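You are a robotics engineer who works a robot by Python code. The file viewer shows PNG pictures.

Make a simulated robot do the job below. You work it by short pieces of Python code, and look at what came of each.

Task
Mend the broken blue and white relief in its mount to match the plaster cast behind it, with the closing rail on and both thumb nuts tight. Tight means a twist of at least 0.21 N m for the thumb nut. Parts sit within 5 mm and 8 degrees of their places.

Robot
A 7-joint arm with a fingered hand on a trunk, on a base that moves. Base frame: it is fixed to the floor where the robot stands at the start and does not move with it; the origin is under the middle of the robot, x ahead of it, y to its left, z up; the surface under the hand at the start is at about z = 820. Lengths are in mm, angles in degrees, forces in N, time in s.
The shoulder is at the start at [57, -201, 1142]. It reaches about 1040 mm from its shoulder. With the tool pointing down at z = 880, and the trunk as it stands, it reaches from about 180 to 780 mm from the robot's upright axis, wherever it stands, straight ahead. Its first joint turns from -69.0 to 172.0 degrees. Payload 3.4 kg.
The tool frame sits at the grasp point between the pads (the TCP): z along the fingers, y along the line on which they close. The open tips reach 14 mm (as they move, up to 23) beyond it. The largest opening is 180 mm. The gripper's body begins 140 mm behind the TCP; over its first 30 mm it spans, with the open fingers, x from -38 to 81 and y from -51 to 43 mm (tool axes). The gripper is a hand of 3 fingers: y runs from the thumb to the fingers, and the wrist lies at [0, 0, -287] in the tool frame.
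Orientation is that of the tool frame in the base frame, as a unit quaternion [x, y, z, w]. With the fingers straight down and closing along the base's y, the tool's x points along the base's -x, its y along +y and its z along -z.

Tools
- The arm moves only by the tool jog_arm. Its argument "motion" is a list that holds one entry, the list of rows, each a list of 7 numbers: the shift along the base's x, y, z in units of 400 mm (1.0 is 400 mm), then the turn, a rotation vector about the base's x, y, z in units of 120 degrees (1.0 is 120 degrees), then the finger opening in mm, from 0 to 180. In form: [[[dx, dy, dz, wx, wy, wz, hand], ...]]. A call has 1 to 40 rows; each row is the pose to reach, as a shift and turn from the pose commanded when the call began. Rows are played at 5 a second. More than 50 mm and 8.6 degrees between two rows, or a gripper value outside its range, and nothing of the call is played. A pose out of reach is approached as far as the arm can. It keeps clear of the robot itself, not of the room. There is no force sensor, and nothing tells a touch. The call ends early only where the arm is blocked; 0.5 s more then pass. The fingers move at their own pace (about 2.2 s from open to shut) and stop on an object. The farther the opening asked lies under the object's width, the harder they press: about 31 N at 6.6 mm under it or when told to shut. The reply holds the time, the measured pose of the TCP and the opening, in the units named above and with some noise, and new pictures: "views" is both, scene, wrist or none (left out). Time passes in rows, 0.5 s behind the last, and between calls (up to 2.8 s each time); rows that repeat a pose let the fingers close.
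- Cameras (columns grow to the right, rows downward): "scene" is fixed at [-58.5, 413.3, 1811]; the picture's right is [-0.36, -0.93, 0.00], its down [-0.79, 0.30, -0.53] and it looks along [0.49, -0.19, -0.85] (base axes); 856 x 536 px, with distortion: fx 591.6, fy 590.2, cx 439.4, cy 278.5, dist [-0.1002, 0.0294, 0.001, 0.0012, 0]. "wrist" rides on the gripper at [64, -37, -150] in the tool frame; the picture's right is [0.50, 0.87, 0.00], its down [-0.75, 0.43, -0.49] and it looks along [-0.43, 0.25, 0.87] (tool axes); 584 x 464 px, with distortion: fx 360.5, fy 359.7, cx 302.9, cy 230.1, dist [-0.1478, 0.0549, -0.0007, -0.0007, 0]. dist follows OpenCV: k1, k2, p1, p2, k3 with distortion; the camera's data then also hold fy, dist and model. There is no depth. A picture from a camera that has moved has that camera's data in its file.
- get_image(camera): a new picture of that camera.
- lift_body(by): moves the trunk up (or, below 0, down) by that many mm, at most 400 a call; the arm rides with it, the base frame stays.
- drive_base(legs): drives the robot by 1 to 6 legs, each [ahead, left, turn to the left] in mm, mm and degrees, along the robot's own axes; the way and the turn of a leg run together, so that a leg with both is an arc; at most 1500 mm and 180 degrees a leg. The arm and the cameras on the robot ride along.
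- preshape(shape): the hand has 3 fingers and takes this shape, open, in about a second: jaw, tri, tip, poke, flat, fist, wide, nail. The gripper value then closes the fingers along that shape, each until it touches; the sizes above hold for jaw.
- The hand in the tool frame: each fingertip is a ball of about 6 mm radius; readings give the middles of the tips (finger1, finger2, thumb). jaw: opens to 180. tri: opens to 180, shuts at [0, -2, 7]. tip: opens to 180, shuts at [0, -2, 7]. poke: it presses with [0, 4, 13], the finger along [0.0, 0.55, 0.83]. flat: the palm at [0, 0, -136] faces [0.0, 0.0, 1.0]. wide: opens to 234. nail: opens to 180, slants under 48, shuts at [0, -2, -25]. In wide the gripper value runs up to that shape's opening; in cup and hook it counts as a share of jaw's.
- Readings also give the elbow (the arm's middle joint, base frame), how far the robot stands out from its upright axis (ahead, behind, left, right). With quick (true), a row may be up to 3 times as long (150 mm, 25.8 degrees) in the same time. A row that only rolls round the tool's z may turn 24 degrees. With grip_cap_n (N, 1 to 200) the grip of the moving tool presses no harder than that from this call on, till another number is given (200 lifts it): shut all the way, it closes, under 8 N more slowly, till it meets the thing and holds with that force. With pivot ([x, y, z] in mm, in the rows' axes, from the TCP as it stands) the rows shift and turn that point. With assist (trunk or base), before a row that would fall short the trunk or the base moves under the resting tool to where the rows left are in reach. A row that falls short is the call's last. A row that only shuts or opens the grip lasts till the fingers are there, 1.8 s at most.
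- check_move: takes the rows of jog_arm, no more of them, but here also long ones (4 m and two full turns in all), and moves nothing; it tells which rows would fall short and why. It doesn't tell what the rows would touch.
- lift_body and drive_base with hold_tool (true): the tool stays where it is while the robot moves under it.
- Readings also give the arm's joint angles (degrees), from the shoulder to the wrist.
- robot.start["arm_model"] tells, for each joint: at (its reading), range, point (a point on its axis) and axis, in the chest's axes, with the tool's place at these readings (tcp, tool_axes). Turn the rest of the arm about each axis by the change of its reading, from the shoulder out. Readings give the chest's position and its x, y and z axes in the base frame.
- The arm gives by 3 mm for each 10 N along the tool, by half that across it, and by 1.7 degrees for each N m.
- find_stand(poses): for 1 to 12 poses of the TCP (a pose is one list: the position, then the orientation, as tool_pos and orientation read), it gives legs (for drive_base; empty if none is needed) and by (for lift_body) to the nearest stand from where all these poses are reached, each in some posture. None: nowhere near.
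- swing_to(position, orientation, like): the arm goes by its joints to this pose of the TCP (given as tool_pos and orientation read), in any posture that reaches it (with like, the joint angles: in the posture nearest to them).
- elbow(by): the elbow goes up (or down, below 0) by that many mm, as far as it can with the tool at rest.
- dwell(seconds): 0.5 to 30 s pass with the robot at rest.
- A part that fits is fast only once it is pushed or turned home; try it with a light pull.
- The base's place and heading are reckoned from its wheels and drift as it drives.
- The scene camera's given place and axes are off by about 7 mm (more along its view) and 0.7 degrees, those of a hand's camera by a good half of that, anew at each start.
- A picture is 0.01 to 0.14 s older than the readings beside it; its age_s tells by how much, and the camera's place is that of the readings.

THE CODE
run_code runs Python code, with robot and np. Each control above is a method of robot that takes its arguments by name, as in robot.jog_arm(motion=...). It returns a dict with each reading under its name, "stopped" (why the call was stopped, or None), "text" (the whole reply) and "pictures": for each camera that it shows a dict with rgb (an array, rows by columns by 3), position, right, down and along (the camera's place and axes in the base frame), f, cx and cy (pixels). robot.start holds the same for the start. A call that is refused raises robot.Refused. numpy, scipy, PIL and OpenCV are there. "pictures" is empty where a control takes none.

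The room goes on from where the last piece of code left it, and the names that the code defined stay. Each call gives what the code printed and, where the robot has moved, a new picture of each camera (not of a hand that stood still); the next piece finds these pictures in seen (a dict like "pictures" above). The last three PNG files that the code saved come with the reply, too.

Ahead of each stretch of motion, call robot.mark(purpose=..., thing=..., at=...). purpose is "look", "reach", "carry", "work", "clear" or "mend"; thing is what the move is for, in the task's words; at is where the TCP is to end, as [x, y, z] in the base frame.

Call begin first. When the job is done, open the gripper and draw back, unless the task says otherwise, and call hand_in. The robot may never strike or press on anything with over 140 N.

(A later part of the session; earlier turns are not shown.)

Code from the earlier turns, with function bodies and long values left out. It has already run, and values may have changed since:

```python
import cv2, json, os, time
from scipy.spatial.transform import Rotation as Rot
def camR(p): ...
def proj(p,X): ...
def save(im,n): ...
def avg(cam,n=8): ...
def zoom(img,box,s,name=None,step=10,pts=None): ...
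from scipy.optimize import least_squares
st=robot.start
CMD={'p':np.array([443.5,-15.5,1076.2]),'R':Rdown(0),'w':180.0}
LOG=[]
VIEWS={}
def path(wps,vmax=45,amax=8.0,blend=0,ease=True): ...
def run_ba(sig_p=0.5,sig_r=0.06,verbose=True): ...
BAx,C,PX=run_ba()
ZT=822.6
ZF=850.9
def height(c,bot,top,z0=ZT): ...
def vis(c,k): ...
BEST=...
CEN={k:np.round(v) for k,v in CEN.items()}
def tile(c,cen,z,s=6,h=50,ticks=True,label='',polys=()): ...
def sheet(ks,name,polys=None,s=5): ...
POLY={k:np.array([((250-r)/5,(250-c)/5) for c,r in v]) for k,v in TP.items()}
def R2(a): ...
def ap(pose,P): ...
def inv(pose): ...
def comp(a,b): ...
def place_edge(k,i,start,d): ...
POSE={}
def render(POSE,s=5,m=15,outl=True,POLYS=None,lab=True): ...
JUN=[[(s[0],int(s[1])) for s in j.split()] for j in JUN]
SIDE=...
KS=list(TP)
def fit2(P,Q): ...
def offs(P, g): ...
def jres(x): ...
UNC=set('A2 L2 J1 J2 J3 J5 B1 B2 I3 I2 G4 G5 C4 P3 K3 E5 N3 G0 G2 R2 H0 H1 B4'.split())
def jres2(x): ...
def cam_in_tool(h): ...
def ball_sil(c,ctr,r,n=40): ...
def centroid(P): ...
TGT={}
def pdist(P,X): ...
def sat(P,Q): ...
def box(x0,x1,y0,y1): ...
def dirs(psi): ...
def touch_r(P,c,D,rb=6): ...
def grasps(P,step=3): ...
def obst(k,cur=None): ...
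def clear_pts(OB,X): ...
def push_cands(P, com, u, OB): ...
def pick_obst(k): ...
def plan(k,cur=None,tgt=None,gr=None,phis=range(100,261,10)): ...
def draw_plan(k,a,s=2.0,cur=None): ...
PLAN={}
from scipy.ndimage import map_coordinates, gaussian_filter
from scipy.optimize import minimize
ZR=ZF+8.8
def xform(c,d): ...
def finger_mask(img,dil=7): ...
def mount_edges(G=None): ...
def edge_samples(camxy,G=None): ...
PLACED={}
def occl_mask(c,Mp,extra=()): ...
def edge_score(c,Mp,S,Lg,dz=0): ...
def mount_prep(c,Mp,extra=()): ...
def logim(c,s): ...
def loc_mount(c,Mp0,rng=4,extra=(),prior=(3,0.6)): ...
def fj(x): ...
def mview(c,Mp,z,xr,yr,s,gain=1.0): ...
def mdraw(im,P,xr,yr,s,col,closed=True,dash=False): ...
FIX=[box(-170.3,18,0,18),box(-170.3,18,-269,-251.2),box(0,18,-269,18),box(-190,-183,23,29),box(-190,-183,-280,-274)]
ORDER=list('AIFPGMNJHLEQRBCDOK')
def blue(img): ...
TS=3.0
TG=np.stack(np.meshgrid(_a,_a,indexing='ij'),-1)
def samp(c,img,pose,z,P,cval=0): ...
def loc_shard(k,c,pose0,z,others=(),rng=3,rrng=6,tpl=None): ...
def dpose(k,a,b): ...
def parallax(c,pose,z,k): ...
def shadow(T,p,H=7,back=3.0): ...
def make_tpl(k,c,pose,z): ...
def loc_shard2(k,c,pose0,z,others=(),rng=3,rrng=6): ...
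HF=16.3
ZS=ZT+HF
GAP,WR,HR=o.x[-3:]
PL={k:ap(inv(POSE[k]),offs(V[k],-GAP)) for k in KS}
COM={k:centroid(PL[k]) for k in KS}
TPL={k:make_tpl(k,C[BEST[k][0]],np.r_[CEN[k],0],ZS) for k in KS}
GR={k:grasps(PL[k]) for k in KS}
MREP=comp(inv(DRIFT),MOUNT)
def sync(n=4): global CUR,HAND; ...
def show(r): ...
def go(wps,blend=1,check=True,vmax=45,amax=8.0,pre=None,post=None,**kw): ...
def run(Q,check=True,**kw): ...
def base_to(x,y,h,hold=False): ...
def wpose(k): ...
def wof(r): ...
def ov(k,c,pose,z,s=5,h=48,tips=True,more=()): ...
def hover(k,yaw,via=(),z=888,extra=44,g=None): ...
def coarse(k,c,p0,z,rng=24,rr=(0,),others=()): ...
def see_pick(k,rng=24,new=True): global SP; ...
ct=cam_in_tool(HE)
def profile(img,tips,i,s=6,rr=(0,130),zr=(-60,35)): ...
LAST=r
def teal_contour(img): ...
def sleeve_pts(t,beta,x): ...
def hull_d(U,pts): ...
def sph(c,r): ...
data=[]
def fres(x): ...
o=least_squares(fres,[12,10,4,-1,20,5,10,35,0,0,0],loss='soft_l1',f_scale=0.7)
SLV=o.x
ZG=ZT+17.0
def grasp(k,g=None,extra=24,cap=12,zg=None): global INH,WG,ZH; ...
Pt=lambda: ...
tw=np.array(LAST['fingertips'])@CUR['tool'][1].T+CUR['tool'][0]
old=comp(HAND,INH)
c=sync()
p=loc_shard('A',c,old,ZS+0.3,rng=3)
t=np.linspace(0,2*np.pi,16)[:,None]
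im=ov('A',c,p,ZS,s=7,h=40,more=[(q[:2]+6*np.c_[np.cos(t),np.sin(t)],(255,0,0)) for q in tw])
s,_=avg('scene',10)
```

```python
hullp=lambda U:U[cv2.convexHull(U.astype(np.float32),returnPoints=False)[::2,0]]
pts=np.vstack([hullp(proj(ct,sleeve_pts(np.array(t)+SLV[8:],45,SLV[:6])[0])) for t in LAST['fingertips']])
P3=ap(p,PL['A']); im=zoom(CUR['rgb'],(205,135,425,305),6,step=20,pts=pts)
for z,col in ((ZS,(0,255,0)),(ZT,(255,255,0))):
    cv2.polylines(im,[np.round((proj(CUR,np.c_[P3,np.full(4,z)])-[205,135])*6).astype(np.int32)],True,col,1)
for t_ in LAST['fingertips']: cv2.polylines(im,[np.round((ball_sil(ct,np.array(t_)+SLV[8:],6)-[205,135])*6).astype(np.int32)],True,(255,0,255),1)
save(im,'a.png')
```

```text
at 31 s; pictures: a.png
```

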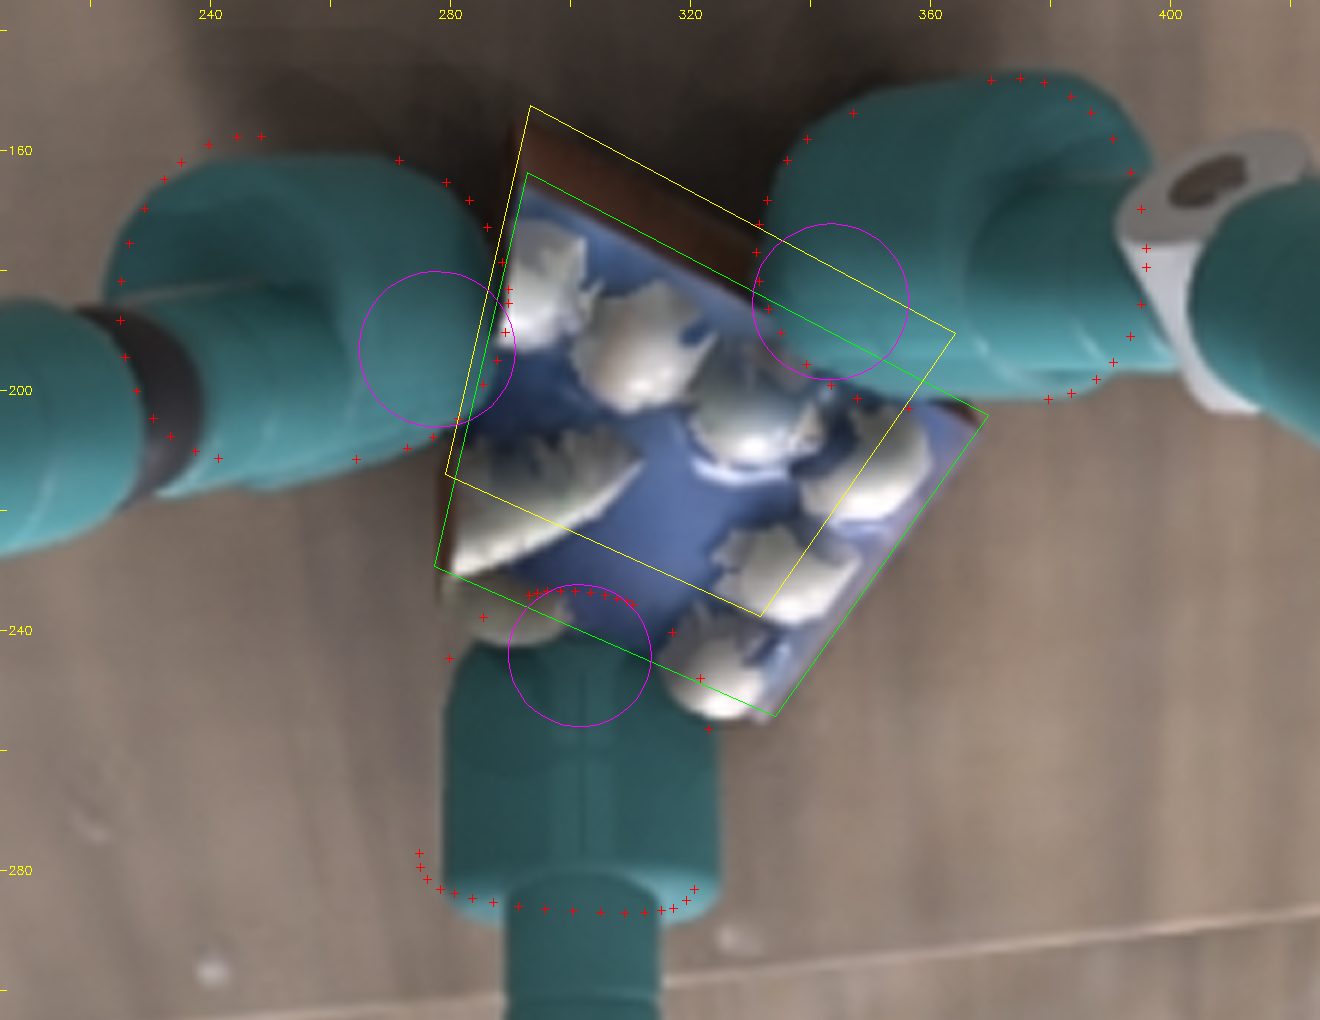

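```python
for k in KS:
    for g in GR[k]:
        T=g['c']+dirs(g['psi'])*g['r']; d,N=pdist(PL[k],T); n=(T-N); a=np.sort(np.degrees(np.arctan2(n[:,1],n[:,0]))%360); g['gap']=np.diff(np.r_[a,a[0]+360]).max()
b=np.array(LAST['robot x, y, heading'])
robot.mark(purpose='carry',thing='shard of the relief',at=[435,200,868])
p0=CMD['p'].copy(); xy=ap(b,np.array([440,-60.]))
go([(p0+[0,0,45],CMD['yaw'],0),(np.r_[xy,935],-85+b[2],0)],blend=1.2)
c=sync(2); z=CMD['p'][2]-ZH+HF; p=loc_shard('A',c,comp(HAND,INH),z); print('in hand',dpose('A',p,comp(HAND,INH)),loc_shard.rms,LAST['fingertips']); save(ov('A',c,p,z),'a.png')
```

```text
t 35.2 pos [384.3, 523.8, 935.9] w 31.2 q [116, 38, -98, 133, 104, -83, 88] 
  sync [384.6 522.3 936.3] -51.18 err [ 0.1  0.6  1.3 -0.1] tilt [ 0.2  -0.05]
in hand [ 0.42  0.35 -0.36] 0.1715023 [[20.2, 10.2, 7.0], [-19.4, 8.7, 7.4], [0.2, -15.3, 5.0]]
at 35 s; pictures: scene, wrist, a.png
```

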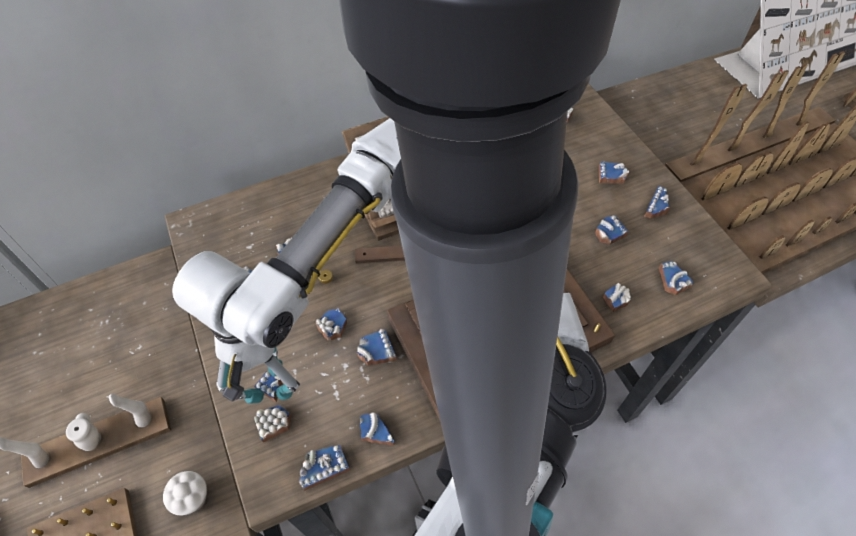

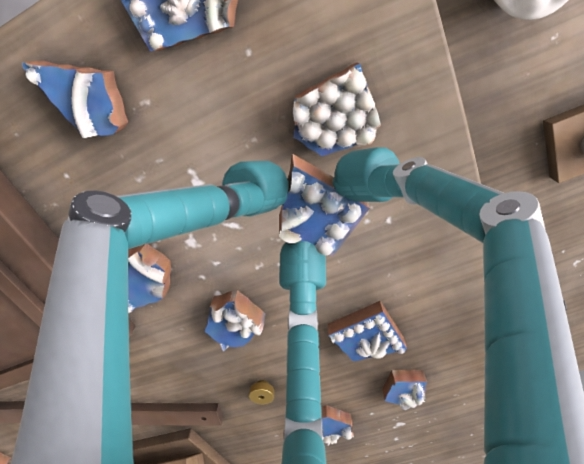

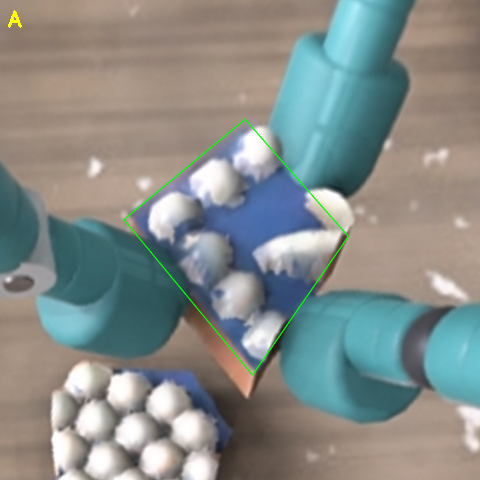

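```python
base_to(20,255,0)
r=robot.lift_body(by=270,hold_tool=True); LOG.append(r); LAST=r; show(r); print(r['chest position'],r['chest axes'],r['trunk travel left (down, up)'],r['elbow'],r['stands out'])
c=sync()
def held(k): 
    p=comp(HAND,INH); return [(k,p,CMD['p'][2]-ZH)]
def mount_fix(extra=(),rng=2,show_=True):
    global MREP
    p=loc_mount(CUR,MREP,rng=rng,extra=extra,prior=(3,0.6) if rng<5 else (15,2)); print('  mount',p.round(2),'shift',loc_mount.v.round(2),'n',len(loc_mount.S)); MREP=p
    return mpic()
def mpic(z=None,s=3.2,xr=(-215,35),yr=(-310,60),more=()):
    im=mview(CUR,MREP,z or ZR,xr,yr,s,1.15)
    if z is None:
        for a,b,_,zt,_2 in mount_edges()[:8]: mdraw(im,np.array([a,b],float),xr,yr,s,(0,255,0),False,True)
    for P,col in more: mdraw(im,P,xr,yr,s,col)
    return im
save(mount_fix(held('A'),rng=12),'a.png')
```

```text
t 37.3 pos [460.7, 202.9, 935.9] w 31.2 q [116, 38, -98, 133, 104, -83, 88] 
base [17.8, 253.9, 0.9] [490.0, 277.0, 266.0, 489.0]
t 41.8 pos [460.8, 200.8, 936.5] w 30.5 q [86, 32, -120, 120, 69, -65, 89] 
[20.7, 250.7, 1422.6] [[0.9999, 0.0162, -0.0027], [-0.0162, 0.9999, 0.0033], [0.0028, -0.0033, 1.0]] [-532.0, 10.0] [384.6, -119.9, 1383.7] [490.0, 278.0, 265.0, 464.0]
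  sync [459.2 202.  936.3] -84.06 err [ 0.   0.7 -0.   0.1] tilt [0.37 0.22]
  mount [473.85 245.14   4.82] shift [-5.2  -3.87 -0.28] n 441
at 42 s; pictures: scene, wrist, a.png
```

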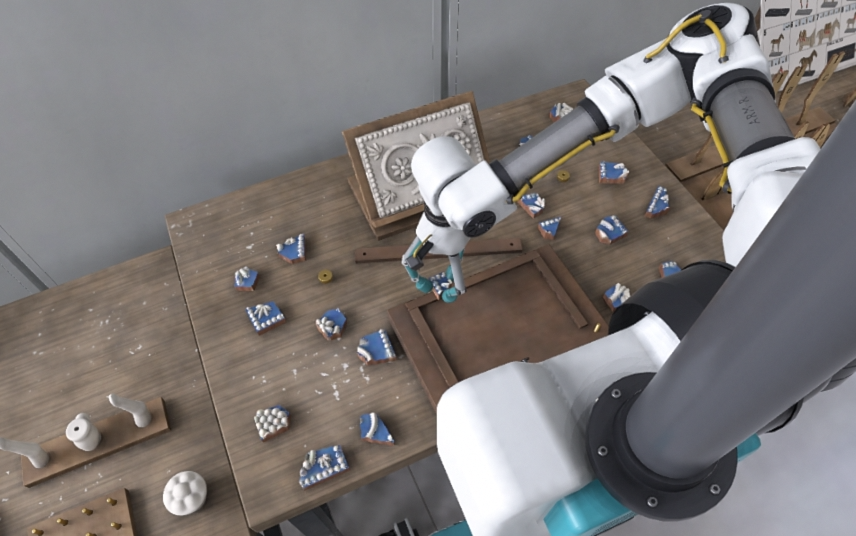

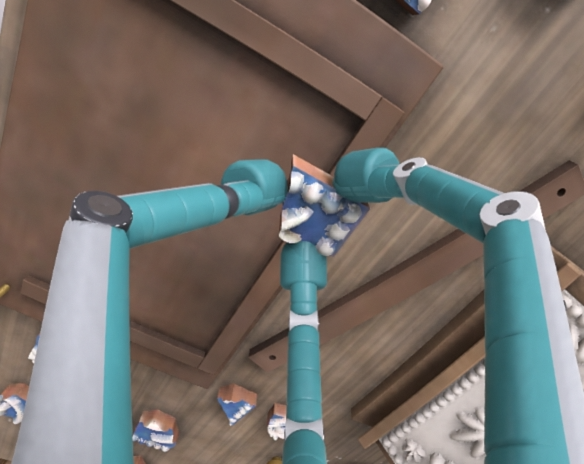

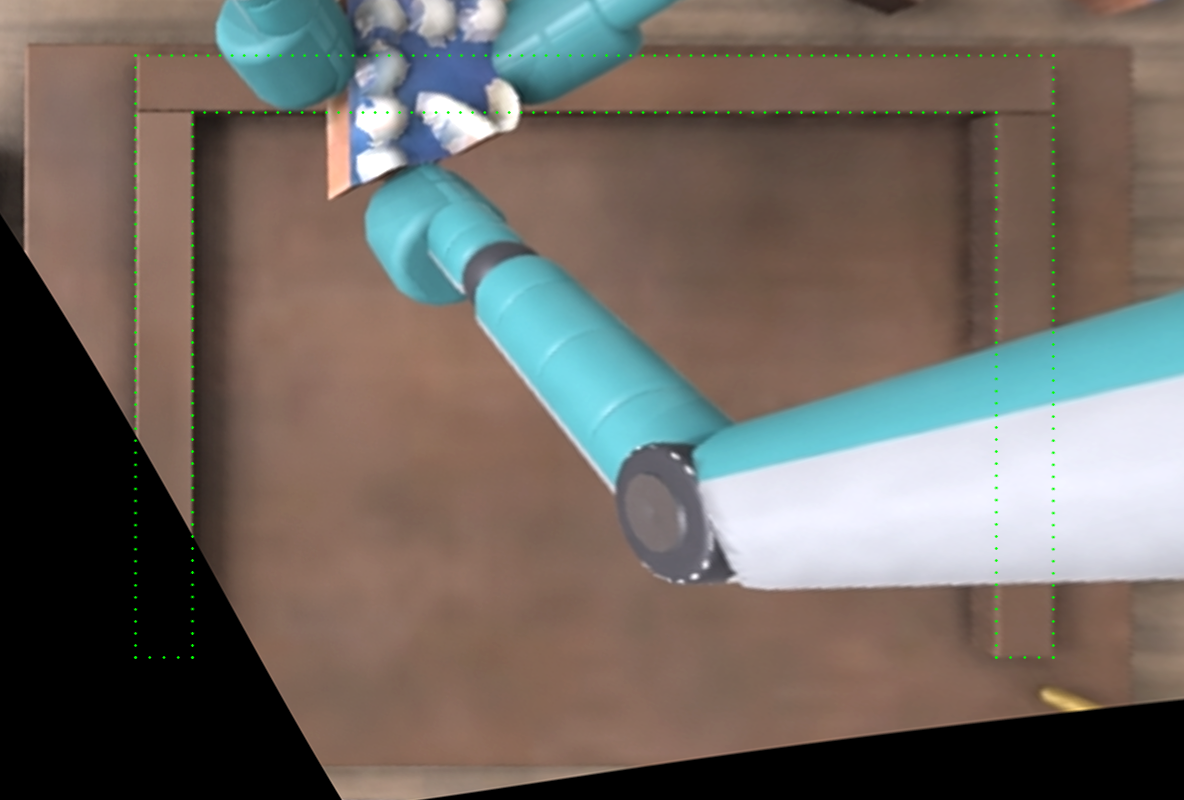

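```python
def fclear(OB,T,D):
    """clearance of the sleeves; the first 3 obstacles are the low rails"""
    c=min(pdist(o,T+D*8)[0].min() for o in OB[:3])-11.5
    X=np.concatenate([T+D*7,T+D*12.5]); return min(c,min(pdist(o,X)[0].min() for o in OB[3:])-11.7)
def push_cands(P,com,us,OB,offsets):
    u=np.mean(us,0); u/=np.linalg.norm(u); n=len(P); pts=[]
    for i in range(n):
        a,b=P[i],P[(i+1)%n]; L=np.linalg.norm(b-a); e=(b-a)/L; nn=np.array([e[1],-e[0]]); nn=nn if nn@(a-com)>0 else -nn
        if -nn@u<0.35 or L<11: continue
        for t in np.linspace(4.5,L-4.5,max(int((L-9)/2),1)+1): pts.append(np.r_[a+e*t,-nn,min(t,L-t)])
    if len(pts)<2: return []
    pts=np.array(pts); out=[]; v=np.array([-u[1],u[0]]); lat=(pts[:,:2]-com)@v; t=np.linspace(-1.5,1.5,61)[:,None]
    for a in pts[lat>4]:
        for b in pts[lat<-4]:
            Ta,Tb=a[:2]-6*a[2:4],b[:2]-6*b[2:4]; s=np.linalg.norm(Ta-Tb); r=s/np.sqrt(3)
            if not 13<r<36: continue
            e=(Ta-Tb)/s; m=np.array([e[1],-e[0]]); m=m if m@u>0 else -m
            if m@u<0.8: continue
            c=(Ta+Tb)/2-m*r/2
            worst=0; ec=(a[:2]-b[:2]); Lc=np.linalg.norm(ec); ec=ec/Lc; nc=np.array([ec[1],-ec[0]])
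            for uu in us:
              for da,dl in ((10,0),(-10,0),(0,5),(0,-5)):
                F=R2(da)@uu; pt=com+v*dl-b[:2]; Mo=pt[0]*F[1]-pt[1]*F[0]
                fa=Mo/(Lc*(ec[0]*nc[1]-ec[1]*nc[0]))*nc+t*ec; fb=F-fa
                an=np.maximum(np.arccos(np.clip(fa@a[2:4]/(np.linalg.norm(fa,axis=1)+1e-9),-1,1)),np.arccos(np.clip(fb@b[2:4]/(np.linalg.norm(fb,axis=1)+1e-9),-1,1)))
                worst=max(worst,np.degrees(an.min()))
            out.append(dict(c=c,r=r,m=np.degrees(np.arctan2(m[1],m[0])),mu=worst,vm=min(a[4],b[4]),arm=min((a[:2]-com)@v,-(b[:2]-com)@v),T=np.array([Ta,Tb]),N=np.array([a[2:4],b[2:4]])))
    for o in out: o['cost']=max(o['mu'],10)*1.0+max(0,8-o['vm'])*1.5+max(0,16-o['arm'])*1.2
    out.sort(key=lambda o:o['cost']); good=[]
    for o in out[:400]:
        D=dirs(o['m']-90); T=o['c']+D*o['r']
        if fclear(OB,np.concatenate([T+w for w in offsets]),np.tile(D,(len(offsets),1)))>1.2:
            good.append(o)
            if len(good)>=25: break
    return good
def obst(k,cur=None):
    return FIX+[ap(PLACED.get(j,TGT[j]),PL[j]) for j in ORDER[:ORDER.index(k)]]
def gcost(g): return max(g['al'],12)*1.5+max(0,7-g['vm'])*3+1.5*max(0,g.get('gap',0)-155)
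def plan(k,gr=None,phis=range(100,261,10),pcmin=1.5):
    T=TGT[k]; P=ap(T,PL[k]); com=ap(T,COM[k]); OB=obst(k); POB=pick_obst(k); res=[]
    gs=gr or [g for g in GR[k] if g['vm']>2.5 and g['al']<36]
    if not gr:
        for g in gs: g['pc']=min(clear_pts(POB,CEN[k]+g['c']+dirs(g['psi'])*(g['r']+x)).min()-11.7 for x in (7,18))
        gs=[g for g in gs if g['pc']>pcmin]
    c0=np.array([sat(P,o) for o in OB])
    for phi in phis:
        w=R2(phi)[:,0]; u=-w
        if any((np.array([sat(P+w*d,o) for o in OB])<np.minimum(c0,0.3)-0.01).any() for d in (3,10,20,40)): continue
        c5=np.array([sat(P+w*10,o) for o in OB]); pcs=None
        for g in gs:
            D=dirs(g['psi']+T[2]); ctr=ap(T,g['c']); X=np.concatenate([ctr+D*g.get('rmin',g['r']),ctr+D*(g['r']+3.5)]); DD=np.tile(D,(2,1))
            for d in range(10,76,2):
                if fclear(OB,X+w*d,DD)>1.5 and min(sat(P+w*d,o) for o in OB)>2.0: break
            else: continue
            if (com+w*d)[0]<-199: continue
            if pcs is None: pcs=push_cands(P,com,[u],OB,[w*x for x in (0,10,20,30,45,60)])
            for p in pcs:
                dy=(p['m']-90-g['psi']-T[2]+60)%120-60; near=c5[c0<2.5]
                cost=gcost(g)+d*0.6+p['cost']+abs(dy)*0.12+max(0,3-(near.min() if len(near) else 3))*4
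                res.append(dict(cost=cost,g=g,phi=phi,d=d,p=p,dy=dy,way=[w*d]))
    res.sort(key=lambda a:a['cost']); return res
def actual_g(k):
    tp=np.array(LAST['fingertips']); r=np.linalg.norm(tp[:,:2],axis=1); h=inv(INH)
    return dict(psi=h[2],c=h[:2],r=r.max()+1.0,rmin=r.min(),al=0,vm=9)
def descr(k,a): print(k,'cost',round(a['cost']),'psi',round(a['g']['psi']),'al',round(a['g']['al']),'gap',round(a['g'].get('gap',0)),'vm',round(a['g']['vm']),'pc',round(a['g'].get('pc',0)),'| phi',a['phi'],'d',a['d'],'mu',round(a['p']['mu']),'arm',round(a['p']['arm']),'r',round(a['p']['r']),'dy',round(a['dy']))
def near_yaw(y,ref,per=360): return y+per*round((ref-y)/per)
ZP=ZF+17.2; ZHOP=ZF+47
def rel_hand(k,a):
    H=comp(comp(MREP,TGT[k]+np.r_[a['way'][0],0]),inv(INH)); H[2]=near_yaw(H[2],CMD['yaw']); return H
def push_hand(k,a,off,ref):
    p=a['p']; H=comp(MREP,np.r_[p['c']+off,p['m']-90]); H[2]=near_yaw(H[2],ref,120); return H
def setdown_rows(k,a):
    H=rel_hand(k,a); z=ZF+ZH+0.2; wo=wof(a['g']['r']+3.5)
    Q=[]
    if np.linalg.norm(H[:2]-CMD['p'][:2])>8 or CMD['p'][2]>z+40:
        Q=path([(np.r_[H[:2],z+30],H[2],0)],vmax=30,blend=0)
    sv=dict(CMD)
    if Q: CMD.update(p=Q[-1][:3],yaw=Q[-1][3])
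    Q+=[np.r_[H[:2],z+h,H[2],0] for h in (19,9,3,0.3,0)]; CMD.update(sv)
    Q+=[np.r_[H[:2],z,H[2],wo]]*2
    Q+=[np.r_[H[:2],z+h,H[2],wo] for h in (8,22)]
    w0=a['way'][0]; e=w0-(a['way'][1] if len(a['way'])>1 else 0); e=e/np.linalg.norm(e)
    back=min(12,5.5/min(-a['p']['N']@e)); G=push_hand(k,a,w0+e*back,H[2]+a['dy']); wp=wof(a['p']['r'])
    A_=np.r_[H[:2],ZHOP,H[2],wo]; B_=np.r_[G[:2],ZHOP,G[2],wp]; n=int(max(np.ceil(np.linalg.norm(G[:2]-H[:2])/22),np.ceil(abs(G[2]-H[2])/8.3),2))
    Q+=[A_+(B_-A_)*i/n for i in range(0,n+1)]
    return Q,G,wp
def push_rows(k,a,G,wp,stop=5):
    Q=[np.r_[G[:2],ZP+h,G[2],wp] for h in (18,7,1)]
    way=list(a['way'])+[np.zeros(2)]; last=way[-2]/np.linalg.norm(way[-2]); way[-1]=last*stop
    pts=[G[:2]]+[push_hand(k,a,w,G[2])[:2] for w in way]; s=np.r_[0,np.cumsum(np.linalg.norm(np.diff(pts,axis=0),axis=1))]
    n=int(np.ceil(s[-1]/8))+1; t=np.linspace(0,1,n+1)[1:]; t=0.5*t+0.5*(1-np.cos(np.pi*t))/2; pts=np.array(pts)
    return Q+[np.r_[np.interp(x*s[-1],s,pts[:,0]),np.interp(x*s[-1],s,pts[:,1]),ZP,G[2],wp] for x in t]
def see_in_mount(k,guess,rng=3,rrng=6,pic=True):
    global SM
    oth=[ap(comp(MREP,p),PL[j]) for j,p in PLACED.items() if j!=k]
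    p=loc_shard(k,CUR,comp(MREP,guess),ZF+HF+0.3,oth,rng,rrng); SM=comp(inv(MREP),p); print('  ',k,'vs guess',dpose(k,SM,guess),'vs target',dpose(k,SM,TGT[k]),round(loc_shard.rms,2))
    if pic:
        c=ap(TGT[k],COM[k]); c=(c+ap(SM,COM[k]))/2; xr=(c[0]-62,c[0]+62); yr=(c[1]-75,c[1]+75)
        return mpic(ZF+HF,4.5,xr,yr,[(ap(SM,PL[k]),(0,255,0))]+[(ap(q,PL[j]),(255,255,0)) for j,q in PLACED.items() if j!=k])
z=CMD['p'][2]-ZH+HF; p=loc_shard('A',CUR,comp(HAND,INH),z); print(dpose('A',p,comp(HAND,INH))); INH=comp(inv(HAND),p)
a=PLAN['A']=plan('A',gr=[actual_g('A')])[0]; descr('A',a)
Q,G,wp=setdown_rows('A',a); print(np.round(Q,1))
```

```text
[ 0.49  0.09 -0.28]
A cost 74 psi 55 al 0 gap 0 vm 9 pc 0 | phi 230 d 34 mu 19 arm 8 r 14 dy 54
[[445.1 199.8 917.1 -85.1   0. ]
 [431.  197.7 897.9 -86.    0. ]
 [431.  197.7 886.9 -86.    0. ]
 [431.  197.7 876.9 -86.    0. ]
 [431.  197.7 870.9 -86.    0. ]
 [431.  197.7 868.2 -86.    0. ]
 [431.  197.7 867.9 -86.    0. ]
 [431.  197.7 867.9 -86.   42.7]
 [431.  197.7 867.9 -86.   42.7]
 [431.  197.7 875.9 -86.   42.7]
 [431.  197.7 889.9 -86.   42.7]
 [431.  197.7 897.9 -86.   42.7]
 [429.2 193.9 897.9 -78.3  38.9]
 [427.4 190.1 897.9 -70.5  35. ]
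 [425.6 186.4 897.9 -62.7  31.2]
 [423.8 182.6 897.9 -54.9  27.4]
 [422.  178.9 897.9 -47.1  23.5]
 [420.2 175.1 897.9 -39.4  19.7]
 [418.4 171.4 897.9 -31.6  15.9]]
at 42 s; pictures: none, as the robot has not moved
```

```python
def at(q): return [float(round(x,1)) for x in q[:3]]
robot.mark(purpose='carry',thing='shard of the relief',at=at(Q[6]))
run(Q); c=sync(); print(LAST['fingertips'])
im0=mount_fix([('A',comp(MREP,TGT['A']+np.r_[a['way'][0],0]),ZF)])
save(see_in_mount('A',TGT['A']+np.r_[a['way'][0],0]),'a.png')
```

```text
t 47.0 pos [419.5, 171.5, 898.2] w 13.6 q [84, 35, -127, 123, 60, -60, 40] 
  sync [418.3 170.7 898.9] -31.47 err [-0.2 -0.7  1.   0.1] tilt [0.04 0.83]
[[11.3, 6.2, 7.6], [-10.8, 6.1, 6.5], [0.6, -13.6, 7.9]]
  mount [476.07 243.92   4.65] shift [ 1.91 -1.17 -0.17] n 439
   A vs guess [-0.74  0.63 -2.02] vs target [-22.59 -25.42  -2.02] 0.19
at 47 s; pictures: scene, wrist, a.png
```

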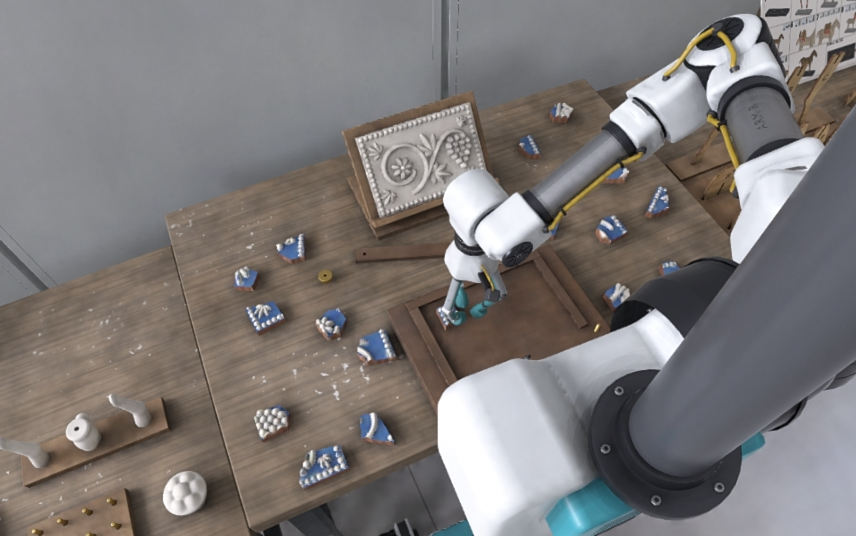

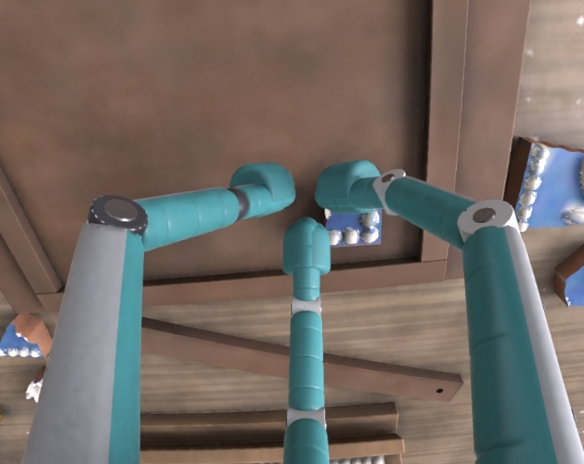

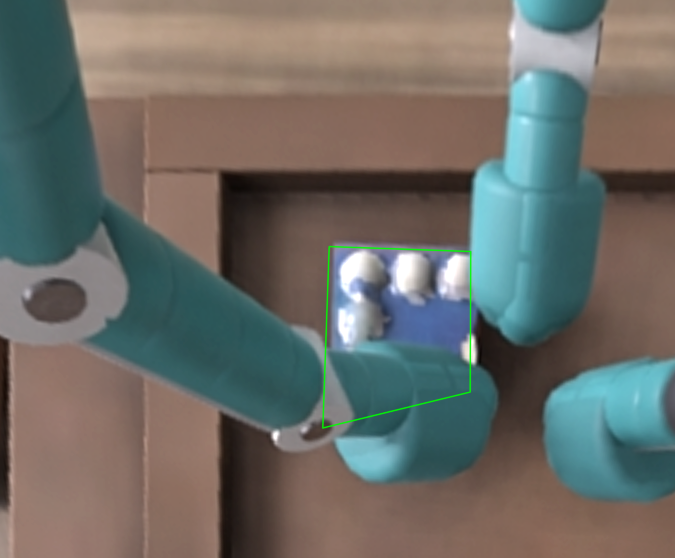

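```python
def tiltcam(c,v):
    o=dict(c); p=c['tool'][0]; Rr=Rot.from_rotvec(np.radians([v[0],v[1],0])).as_matrix()
    o['position']=Rr@(c['position']-p)+p+[0,0,v[2]]; o['right'],o['down'],o['along']=camR(c)@Rr.T; return o
def mount_fix(extra=(),rng=2,pic=False):
    global MREP,CUR
    p=loc_mount(CUR,MREP,rng=rng,extra=extra,prior=(3,0.6) if rng<5 else (15,2)); S=loc_mount.S; L0=logim(CUR,0.6); h=CUR['tool'][0][:2]; hm=ap(inv(p),h)
    wt=1/(1+(np.linalg.norm(S[:,:2]-hm,axis=1)/200)**2)
    def pose(v): th=p[2]+v[2]; return np.r_[h+v[:2]-R2(th)@hm,th]
    d0=np.r_[h-ap(MREP,hm),p[2]-MREP[2]]; sg=np.array([2,2,0.4]) if rng<5 else np.array([15,15,2])
    f=lambda v:-(wt*edge_score(tiltcam(CUR,v[3:]),pose(v),S,L0)).sum()+0.6*np.sum((v[3:]/[0.25,0.25,0.8])**2)+0.3*np.sum(((v[:3]+d0)/sg)**2)
    v=minimize(f,np.zeros(6),method='Nelder-Mead',options=dict(initial_simplex=np.vstack([np.zeros(6),np.diag([.5,.5,.2,.15,.15,.6])]),xatol=0.01,fatol=1e-3,maxfev=700)).x
    CUR=tiltcam(CUR,v[3:]); MREP=pose(v); print('  mount',MREP.round(2),'shift at hand',(v[:3]+d0).round(2),'tilt,dz',v[3:].round(2),'n',len(S))
    if pic: return mpic()
_sync0=sync
def sync(n=4):
    c=_sync0(n); R=c['tool'][1]; rv=Rot.from_matrix(R@CMD['R'].T).as_rotvec(); CMD['R']=Rot.from_rotvec(0.4*rv).as_matrix()@CMD['R']; return c
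mount_fix([('A',comp(MREP,SM),ZF)]); see_in_mount('A',SM,pic=False)
w0=a['way'][0]; G=push_hand('A',a,w0*(1+7/a['d']),CMD['yaw'])
Q=push_rows('A',a,G,wp); robot.mark(purpose='work',thing='shard of the relief',at=at(Q[-1]))
run(Q); c=sync(); print(LAST['fingertips']); gs=TGT['A']+np.r_[w0/a['d']*5,0]
mount_fix([('A',comp(MREP,gs),ZF)]); save(see_in_mount('A',gs),'a.png')
```

```text
mount [475.84 243.99   4.67] shift at hand [-0.21  0.06  0.01] tilt,dz [0.01 0.14 0.06] n 439
   A vs guess [ 0.13 -0.07  0.  ] vs target [-22.46 -25.49  -2.02] 0.19
t 49.3 pos [443.3, 200.9, 867.6] w 15.8 q [78, 30, -123, 115, 61, -61, 38] 
  sync [440.7 200.5 868.1] -31.87 err [-0.6  0.5  0.  -0.1] tilt [0.28 0.59]
[[12.4, 5.8, 7.0], [-11.6, 6.8, 7.7], [0.3, -15.3, 7.0]]
  mount [475.6  244.66   4.8 ] shift at hand [-0.15  0.58  0.13] tilt,dz [-0.16  0.05 -0.  ] n 310
   A vs guess [ 0.92  0.94 -3.94] vs target [-2.29 -2.89 -3.94] 0.19
at 49 s; pictures: scene, wrist, a.png
```

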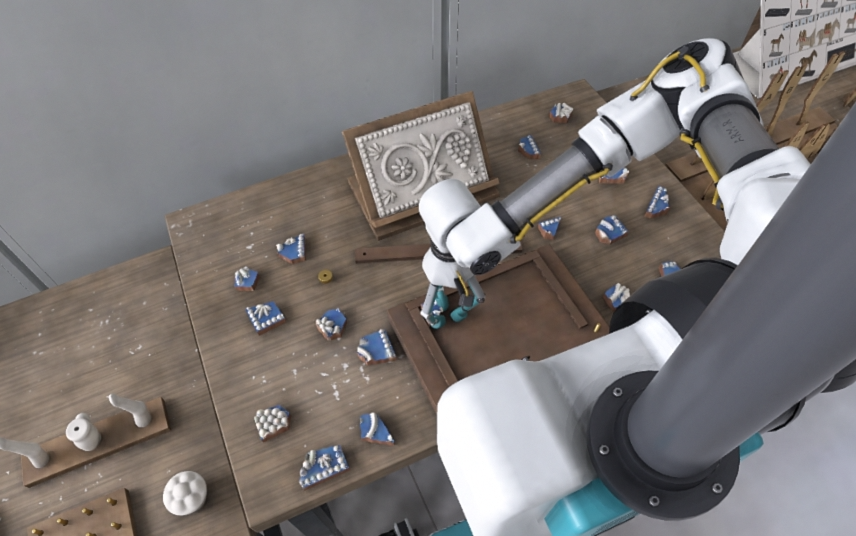

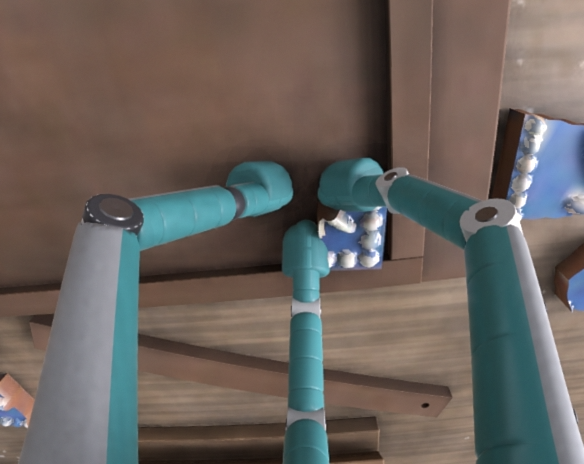

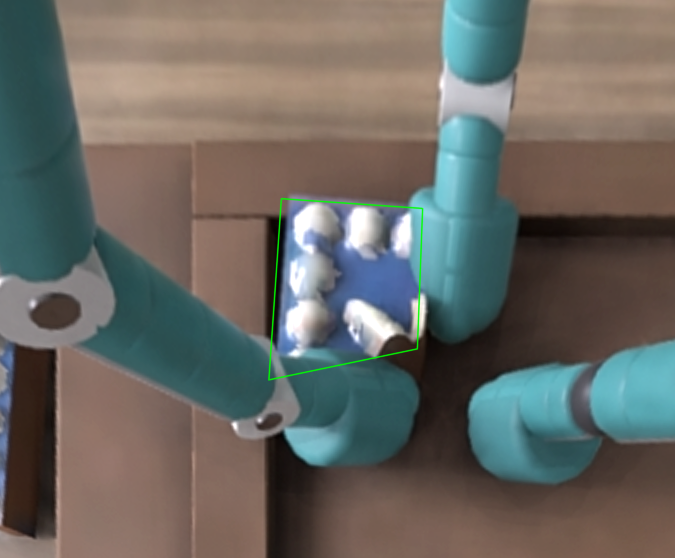

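```python
def finish(k,over=0.3,bias=(0,0),nxt_w=None,rot=1.0,zup=ZF+75):
    a=PLAN[k]; u=-a['way'][-1]/np.linalg.norm(a['way'][-1]); cm=ap(SM,COM[k]); d=dpose(k,TGT[k],SM); d[:2]+=u*over+np.array(bias); d[2]*=rot
    hm=comp(inv(MREP),np.r_[CMD['p'][:2],CMD['yaw']]); w=CMD['w']; z=CMD['p'][2]; Q=[]
    def hp(f,back=0): 
        H=comp(MREP,np.r_[cm+d[:2]*f+R2(d[2]*f)@(hm[:2]-cm)-u*back,hm[2]+d[2]*f]); return H
    for f in (0.45,0.85,1,1): H=hp(f); Q.append(np.r_[H[:2],z,H[2],w])
    robot.mark(purpose='work',thing='shard of the relief',at=at(Q[-1]))
    Q.append(Q[-1].copy())
    for b_,h,ww in ((3,0.5,0),(6,8,0),(7,25,0),(7,45,0.5),(7,zup-z,1)):
        H=hp(1,b_); Q.append(np.r_[H[:2],z+h,H[2],w+ww*((nxt_w or 80)-w)])
    run(Q); sync(); mount_fix([(k,comp(MREP,TGT[k]),ZF)]); im=see_in_mount(k,TGT[k]); PLACED[k]=SM.copy(); save(im,'a.png')
finish('A',over=0.8,bias=(-0.3,1.0),nxt_w=84)
```

```text
t 51.9 pos [441.9, 197.9, 923.7] w 71.0 q [84, 33, -120, 121, 67, -65, 34] 
  sync [440.7 197.3 924. ] -28.15 err [ 0.2 -1.2 -1.9 -0.2] tilt [-0.27  0.27]
  mount [475.29 243.83   4.78] shift at hand [-0.32 -0.82 -0.02] tilt,dz [-0.1   0.04  0.16] n 373
   A vs guess [-0.57  0.71  0.13] vs target [-0.57  0.71  0.13] 0.18
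at 52 s; pictures: scene, wrist, a.png
```

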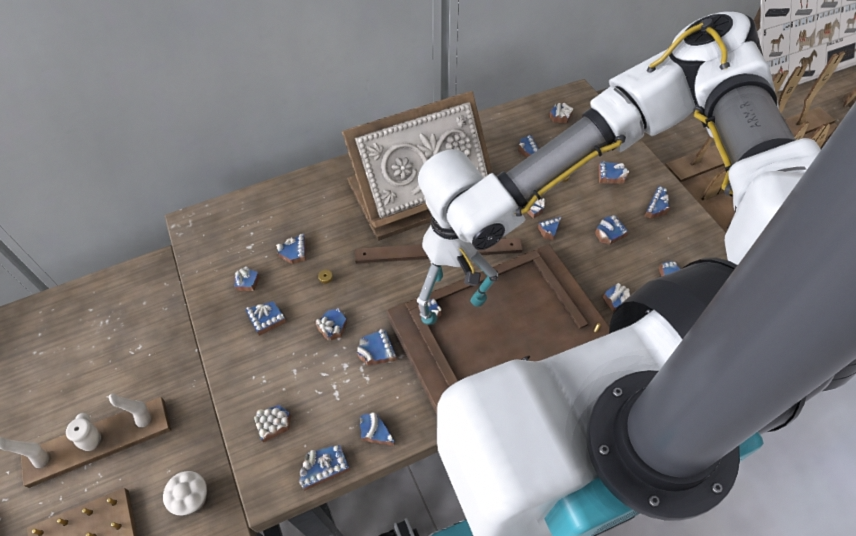

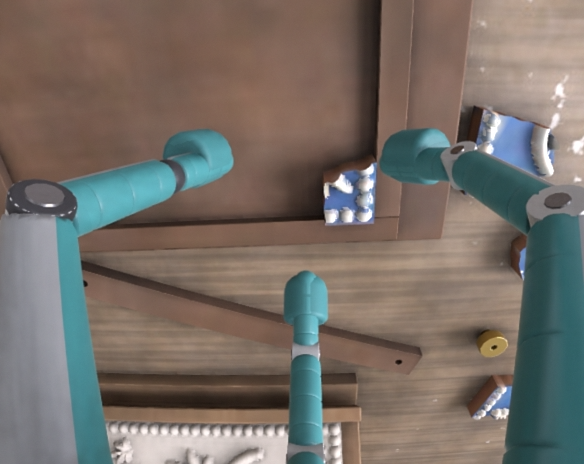

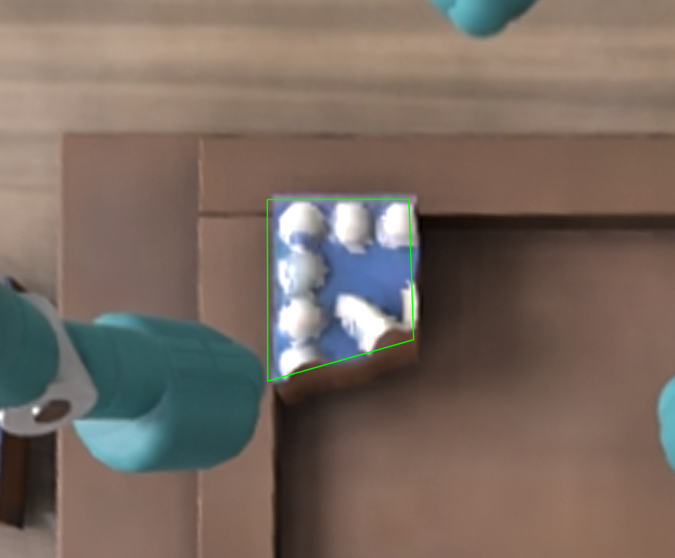

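```python
PLACED['A']=TGT['A']+[0.2,-0.5,0]
def tplw(T):
    wh=gaussian_filter(((T['b']<0.5)&(T['d']<-1.5)&T['v']).astype(float),3); return np.where((T['d']>-2.5)&(wh<0.12),1.0,0.45)
def loc_shard(k,c,pose0,z,others=(),rng=3,rrng=6,tpl=None):
    T=tpl or TPL[k]; sel=(T['d']<3.5)&T['v']; sel[1::2]=False; sel[:,1::2]=False; P=TG[sel]; dd=T['d'][sel]; Wt=tplw(T)[sel]
    B=blue(c['rgb']); bad=finger_mask(c['rgb'],2).astype(np.float32); cm=COM[k]
    def pose(v,p0): th=p0[2]+v[2]; return np.r_[ap(p0,cm)+v[:2]-R2(th)@cm,th]
    def valid(p):
        ok=samp(c,bad,p,z,P,1)<0.1; Wp=ap(p,P)
        for o in others: ok&=~((pdist(o,Wp)[0]<1.5)&(dd>-1.2))
        return ok
    p0=np.array(pose0,float); ok=valid(p0)
    for s,first in ((1.2,True),(0.5,False)):
        Bs=gaussian_filter(B,s*1.8); tb=gaussian_filter(T['b'],s*TS*0.8)[sel][ok]; Q=P[ok]; wt=1 if first else Wt[ok]; zz=z+np.where(Wt[ok]<1,0.9,-0.3)
        def f(v):
            u=proj(c,np.c_[ap(pose(v,p0),Q),zz]); return wt*(map_coordinates(Bs,[u[:,1],u[:,0]],order=1)-tb)
        v=np.zeros(3)
        if first and rng>1:
            v=np.array(min((np.sum(f(np.array([x,y,t]))**2),x,y,t) for x in np.arange(-rng,rng+.1,1.5) for y in np.arange(-rng,rng+.1,1.5) for t in np.arange(-rrng,rrng+.1,3))[1:])
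        o=least_squares(lambda v:f(v-10),v+10,loss='soft_l1',f_scale=0.2,diff_step=0.005); p0=pose(o.x-10,p0); ok=valid(p0)
    loc_shard.rms=np.sqrt(np.mean(o.fun**2))
    return p0
def make_tpl(k,c,pose,z,old=None):
    d=pdist(PL[k],TG)[0]; B=blue(c['rgb']); b=samp(c,B,pose,z,TG); b2=samp(c,B,pose,z+1.1,TG); s=np.clip((-d-1.5)/2,0,1); b=b*(1-s)+b2*s
    v=samp(c,finger_mask(c['rgb'],3).astype(np.float32),pose,z,TG,1)<0.1
    if old is not None: b=np.where(v,b,old['b']); v=v|old['v']
    return dict(b=b*(d<2.5),v=v|(d>2.5),d=d,p=parallax(c,pose,z,k))
TPL={k:make_tpl(k,C[BEST[k][0]],np.r_[CEN[k],0],ZS) for k in KS}
TPL['A']=make_tpl('A',CUR,comp(MREP,PLACED['A']),ZF+HF)
for k in ORDER[1:]:
    r=plan(k)
    if r: PLAN[k]=r[0]; descr(k,r[0])
    else: print(k,'none'); PLAN.pop(k,None)
```

```text
I cost 103 psi 57 al 29 gap 171 vm 16 pc 41 | phi 110 d 32 mu 10 arm 19 r 27 dy 56
F none
P cost 85 psi 0 al 28 gap 155 vm 18 pc 44 | phi 120 d 36 mu 16 arm 16 r 26 dy -26
G cost 79 psi 21 al 18 gap 146 vm 7 pc 106 | phi 130 d 34 mu 13 arm 11 r 13 dy -54
M cost 89 psi 63 al 26 gap 137 vm 15 pc 2 | phi 230 d 46 mu 12 arm 10 r 13 dy 15
N cost 83 psi 9 al 24 gap 152 vm 4 pc 54 | phi 150 d 34 mu 8 arm 16 r 27 dy 52
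J cost 57 psi 69 al 9 gap 126 vm 9 pc 59 | phi 150 d 42 mu 11 arm 16 r 24 dy 3
H cost 98 psi 111 al 20 gap 132 vm 4 pc 57 | phi 160 d 46 mu 17 arm 9 r 18 dy 16
L none
E cost 53 psi 18 al 14 gap 145 vm 7 pc 35 | phi 170 d 36 mu 8 arm 16 r 28 dy 6
Q cost 98 psi 27 al 15 gap 149 vm 12 pc 57 | phi 190 d 34 mu 35 arm 6 r 16 dy 15
R cost 72 psi 48 al 14 gap 144 vm 6 pc 8 | phi 170 d 36 mu 15 arm 12 r 20 dy -54
B cost 106 psi 105 al 22 gap 141 vm 8 pc 32 | phi 190 d 50 mu 29 arm 6 r 13 dy -16
C cost 70 psi 96 al 12 gap 128 vm 14 pc 43 | phi 180 d 50 mu 13 arm 9 r 14 dy 12
D cost 91 psi 66 al 25 gap 167 vm 8 pc 85 | phi 230 d 40 mu 10 arm 17 r 25 dy 21
O cost 101 psi 21 al 19 gap 158 vm 10 pc 105 | phi 200 d 54 mu 24 arm 9 r 20 dy 2
K none
at 52 s; pictures: none, as the robot has not moved
```

```python
def see_pick(k,rng=8,new=True):
    global SP
    c=sync() if new else CUR; p0=wpose(k); SP=loc_shard(k,c,coarse(k,c,p0,ZS+0.3,rng),ZS+0.3,rng=1.5); print('  shard off by',dpose(k,SP,p0),round(loc_shard.rms,2))
    g=PLAN[k]['g'] if k in PLAN else None; t=np.linspace(0,2*np.pi,16)[:,None]
    more=[(q+6*np.c_[np.cos(t),np.sin(t)],(255,0,0)) for q in ap(SP,g['c']+dirs(g['psi'])*g['r'])] if g else []
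    im=ov(k,c,SP,ZS,s=5.5,h=52,more=more); save(im,'a.png'); return im
def hover(k,yaw,via=(),z=890,extra=36,g=None,rng=8):
    g=g or PLAN[k]['g']; p=wpose(k); xy=ap(p,g['c']); assert abs((yaw-g['psi']+60)%120-60)<2
    robot.mark(purpose='reach',thing='shard of the relief',at=[float(xy[0]),float(xy[1]),ZG])
    w=wof(g['r'])+extra; d=CMD['p'][:2]-xy; L=np.linalg.norm(d); wps=[(a,y,w if ww is None else ww) for a,y,ww in via]
    if not via and L>120: f=50/L; wps.append((np.r_[xy+d*f,max(z+15,915)],yaw+p[2]+(CMD['yaw']-yaw-p[2])*f,w))
    go(wps+[(np.r_[xy,z],yaw+p[2],w)])
    return see_pick(k,rng)
hover('I',-63);
```

```text
t 54.9 pos [264.1, 497.2, 892.0] w 91.0 q [65, -10, -113, 105, 61, -80, 96] 
  sync [262.8 495.4 891.7] -62.82 err [0.9 1.3 1.7 0.3] tilt [0.04 0.26]
  shard off by [-0.74  2.11 -0.06] 0.06
at 55 s; pictures: scene, wrist, a.png
```

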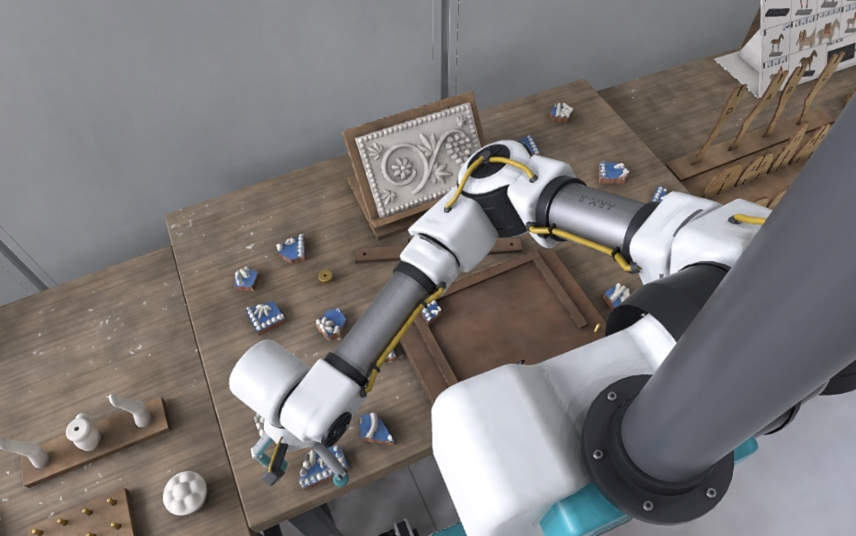

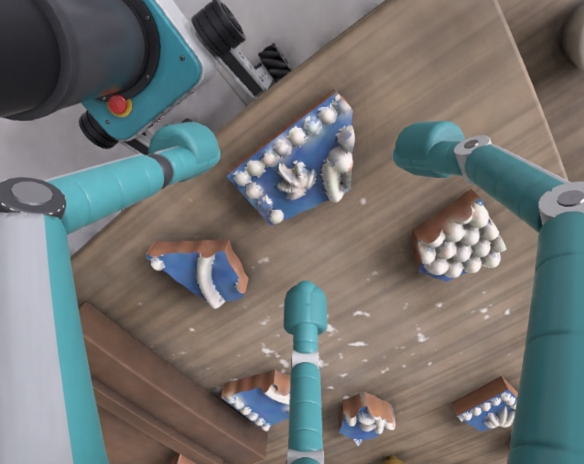

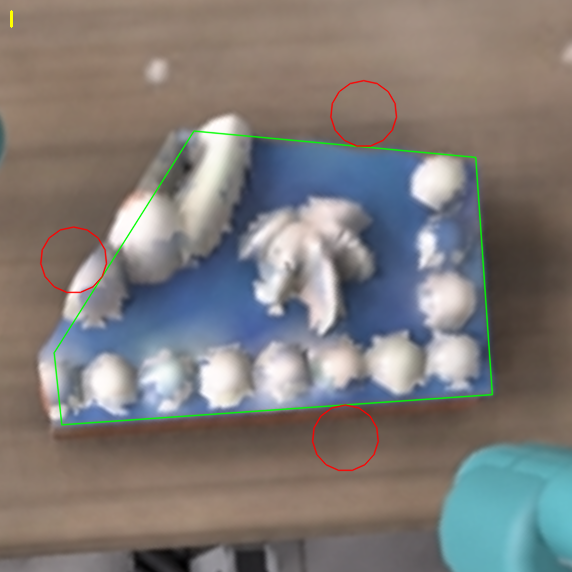

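```python
def relayout(verbose=True):
    global GAP,WR,HR,PL,COM
    o=least_squares(jres2,np.r_[np.concatenate([POSE[k] for k in KS]),GAP,WR,HR],loss='soft_l1',f_scale=0.5); jres2(o.x); GAP,WR,HR=o.x[-3:]
    for i,k in enumerate(KS): POSE[k]=o.x[3*i:3*i+3]
    V={k:v.copy() for k,v in jres2.V.items()}
    for j,m in zip(JUN,jres2.J):
        for k,i in j: V[k][i]=m
    for s,(ax,val) in {'top':(0,GAP),'bot':(0,-HR-GAP),'left':(1,GAP),'right':(1,-WR-GAP)}.items():
        for t in SIDE[s].split(): V[t[0]][int(t[1])][ax]=val
    sx=169.5-HR; sy=251.2-WR; old=dict(TGT)
    for k in KS:
        if k in SURE: PL[k]=POLY[k].copy()
        elif k not in PLACED: PL[k]=ap(inv(POSE[k]),offs(V[k],-GAP))
        COM[k]=centroid(PL[k]); c=ap(POSE[k],COM[k]); fx=np.clip((-c[0]-25)/(HR-45),0,1); fy=np.clip((-c[1]-22)/(WR-42),0,1)
        TGT[k]=POSE[k]+np.r_[-0.5-fx*(sx-0.5),-0.6-fy*(sy-1.2),0]; TPL[k]['d']=pdist(PL[k],TG)[0]
    if verbose: print('gap,W,H',o.x[-3:].round(2),'cost',round(o.cost,1),{k:dpose(k,TGT[k],old[k]).tolist() for k in KS if np.abs(dpose(k,TGT[k],old[k])).max()>0.6})
SURE=set()
def retrace(k,verts,s=5.5,h=52):
    cen=ap(SP,COM[k]); P=PL[k].copy()
    for i,(c_,r_) in verts.items(): P[i]=ap(inv(SP),cen+np.array([h*s-r_,h*s-c_])/s)
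    POLY[k]=P; SURE.add(k)
    for i in range(len(P)): UNC.discard(k+str(i))
    relayout()
def regrasp(k):
    GR[k]=grasps(PL[k])
    for g in GR[k]:
        T=g['c']+dirs(g['psi'])*g['r']; d,N=pdist(PL[k],T); n=(T-N); a=np.sort(np.degrees(np.arctan2(n[:,1],n[:,0]))%360); g['gap']=np.diff(np.r_[a,a[0]+360]).max()
    psi=PLAN[k]['g']['psi']; PLAN[k]['g']=min(GR[k],key=lambda g:abs((g['psi']-psi+60)%120-60))
def grasp(k,extra=22,cap=12,zg=None,retpl=True):
    global INH,ZH,WG
    if retpl: TPL[k]=make_tpl(k,CUR,SP,ZS,TPL[k])
    g=PLAN[k]['g']; xy=ap(SP,g['c']); yaw=near_yaw(g['psi']+SP[2],CMD['yaw'],120); zg=zg or ZG; w=wof(g['r'])+extra
    robot.mark(purpose='reach',thing='shard of the relief',at=[float(xy[0]),float(xy[1]),float(zg)])
    Q=path([(np.r_[xy,zg+32],yaw,w),(np.r_[xy,zg],yaw,w)],vmax=16,blend=0.8)
    Q+=[Q[-1].copy(),np.r_[Q[-1][:4],0],np.r_[Q[-1][:4],0]]
    run(Q,grip_cap_n=cap); c=sync(); print('  tips',LAST['fingertips'],'expected w',round(wof(g['r']),1))
    p=loc_shard(k,c,SP,ZS+0.3,rng=6); print('  moved by',dpose(k,p,SP),round(loc_shard.rms,2))
    INH=comp(inv(HAND),p); ZH=CMD['p'][2]-ZT; WG=LAST['width']; save(ov(k,c,p,ZS,s=4),'a.png'); return p
retrace('I',{2:(53,425),3:(40,358),4:(178,130)}); regrasp('I'); grasp('I');
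```

```text
gap,W,H [  0.46 248.77 167.77] cost 9.5 {}
t 58.2 pos [262.3, 498.0, 839.2] w 53.1 q [61, -11, -118, 99, 57, -76, 95] 
  sync [260.3 497.9 839.4] -63.27 err [-0.8 -0.4 -0.2 -0.1] tilt [0.33 0.11]
  tips [[27.3, 17.2, 7.3], [-26.2, 15.9, 6.2], [0.2, -31.4, 6.6]] expected w 56.5
  moved by [-1.09 -0.15  1.67] 0.03
at 58 s; pictures: scene, wrist, a.png
```

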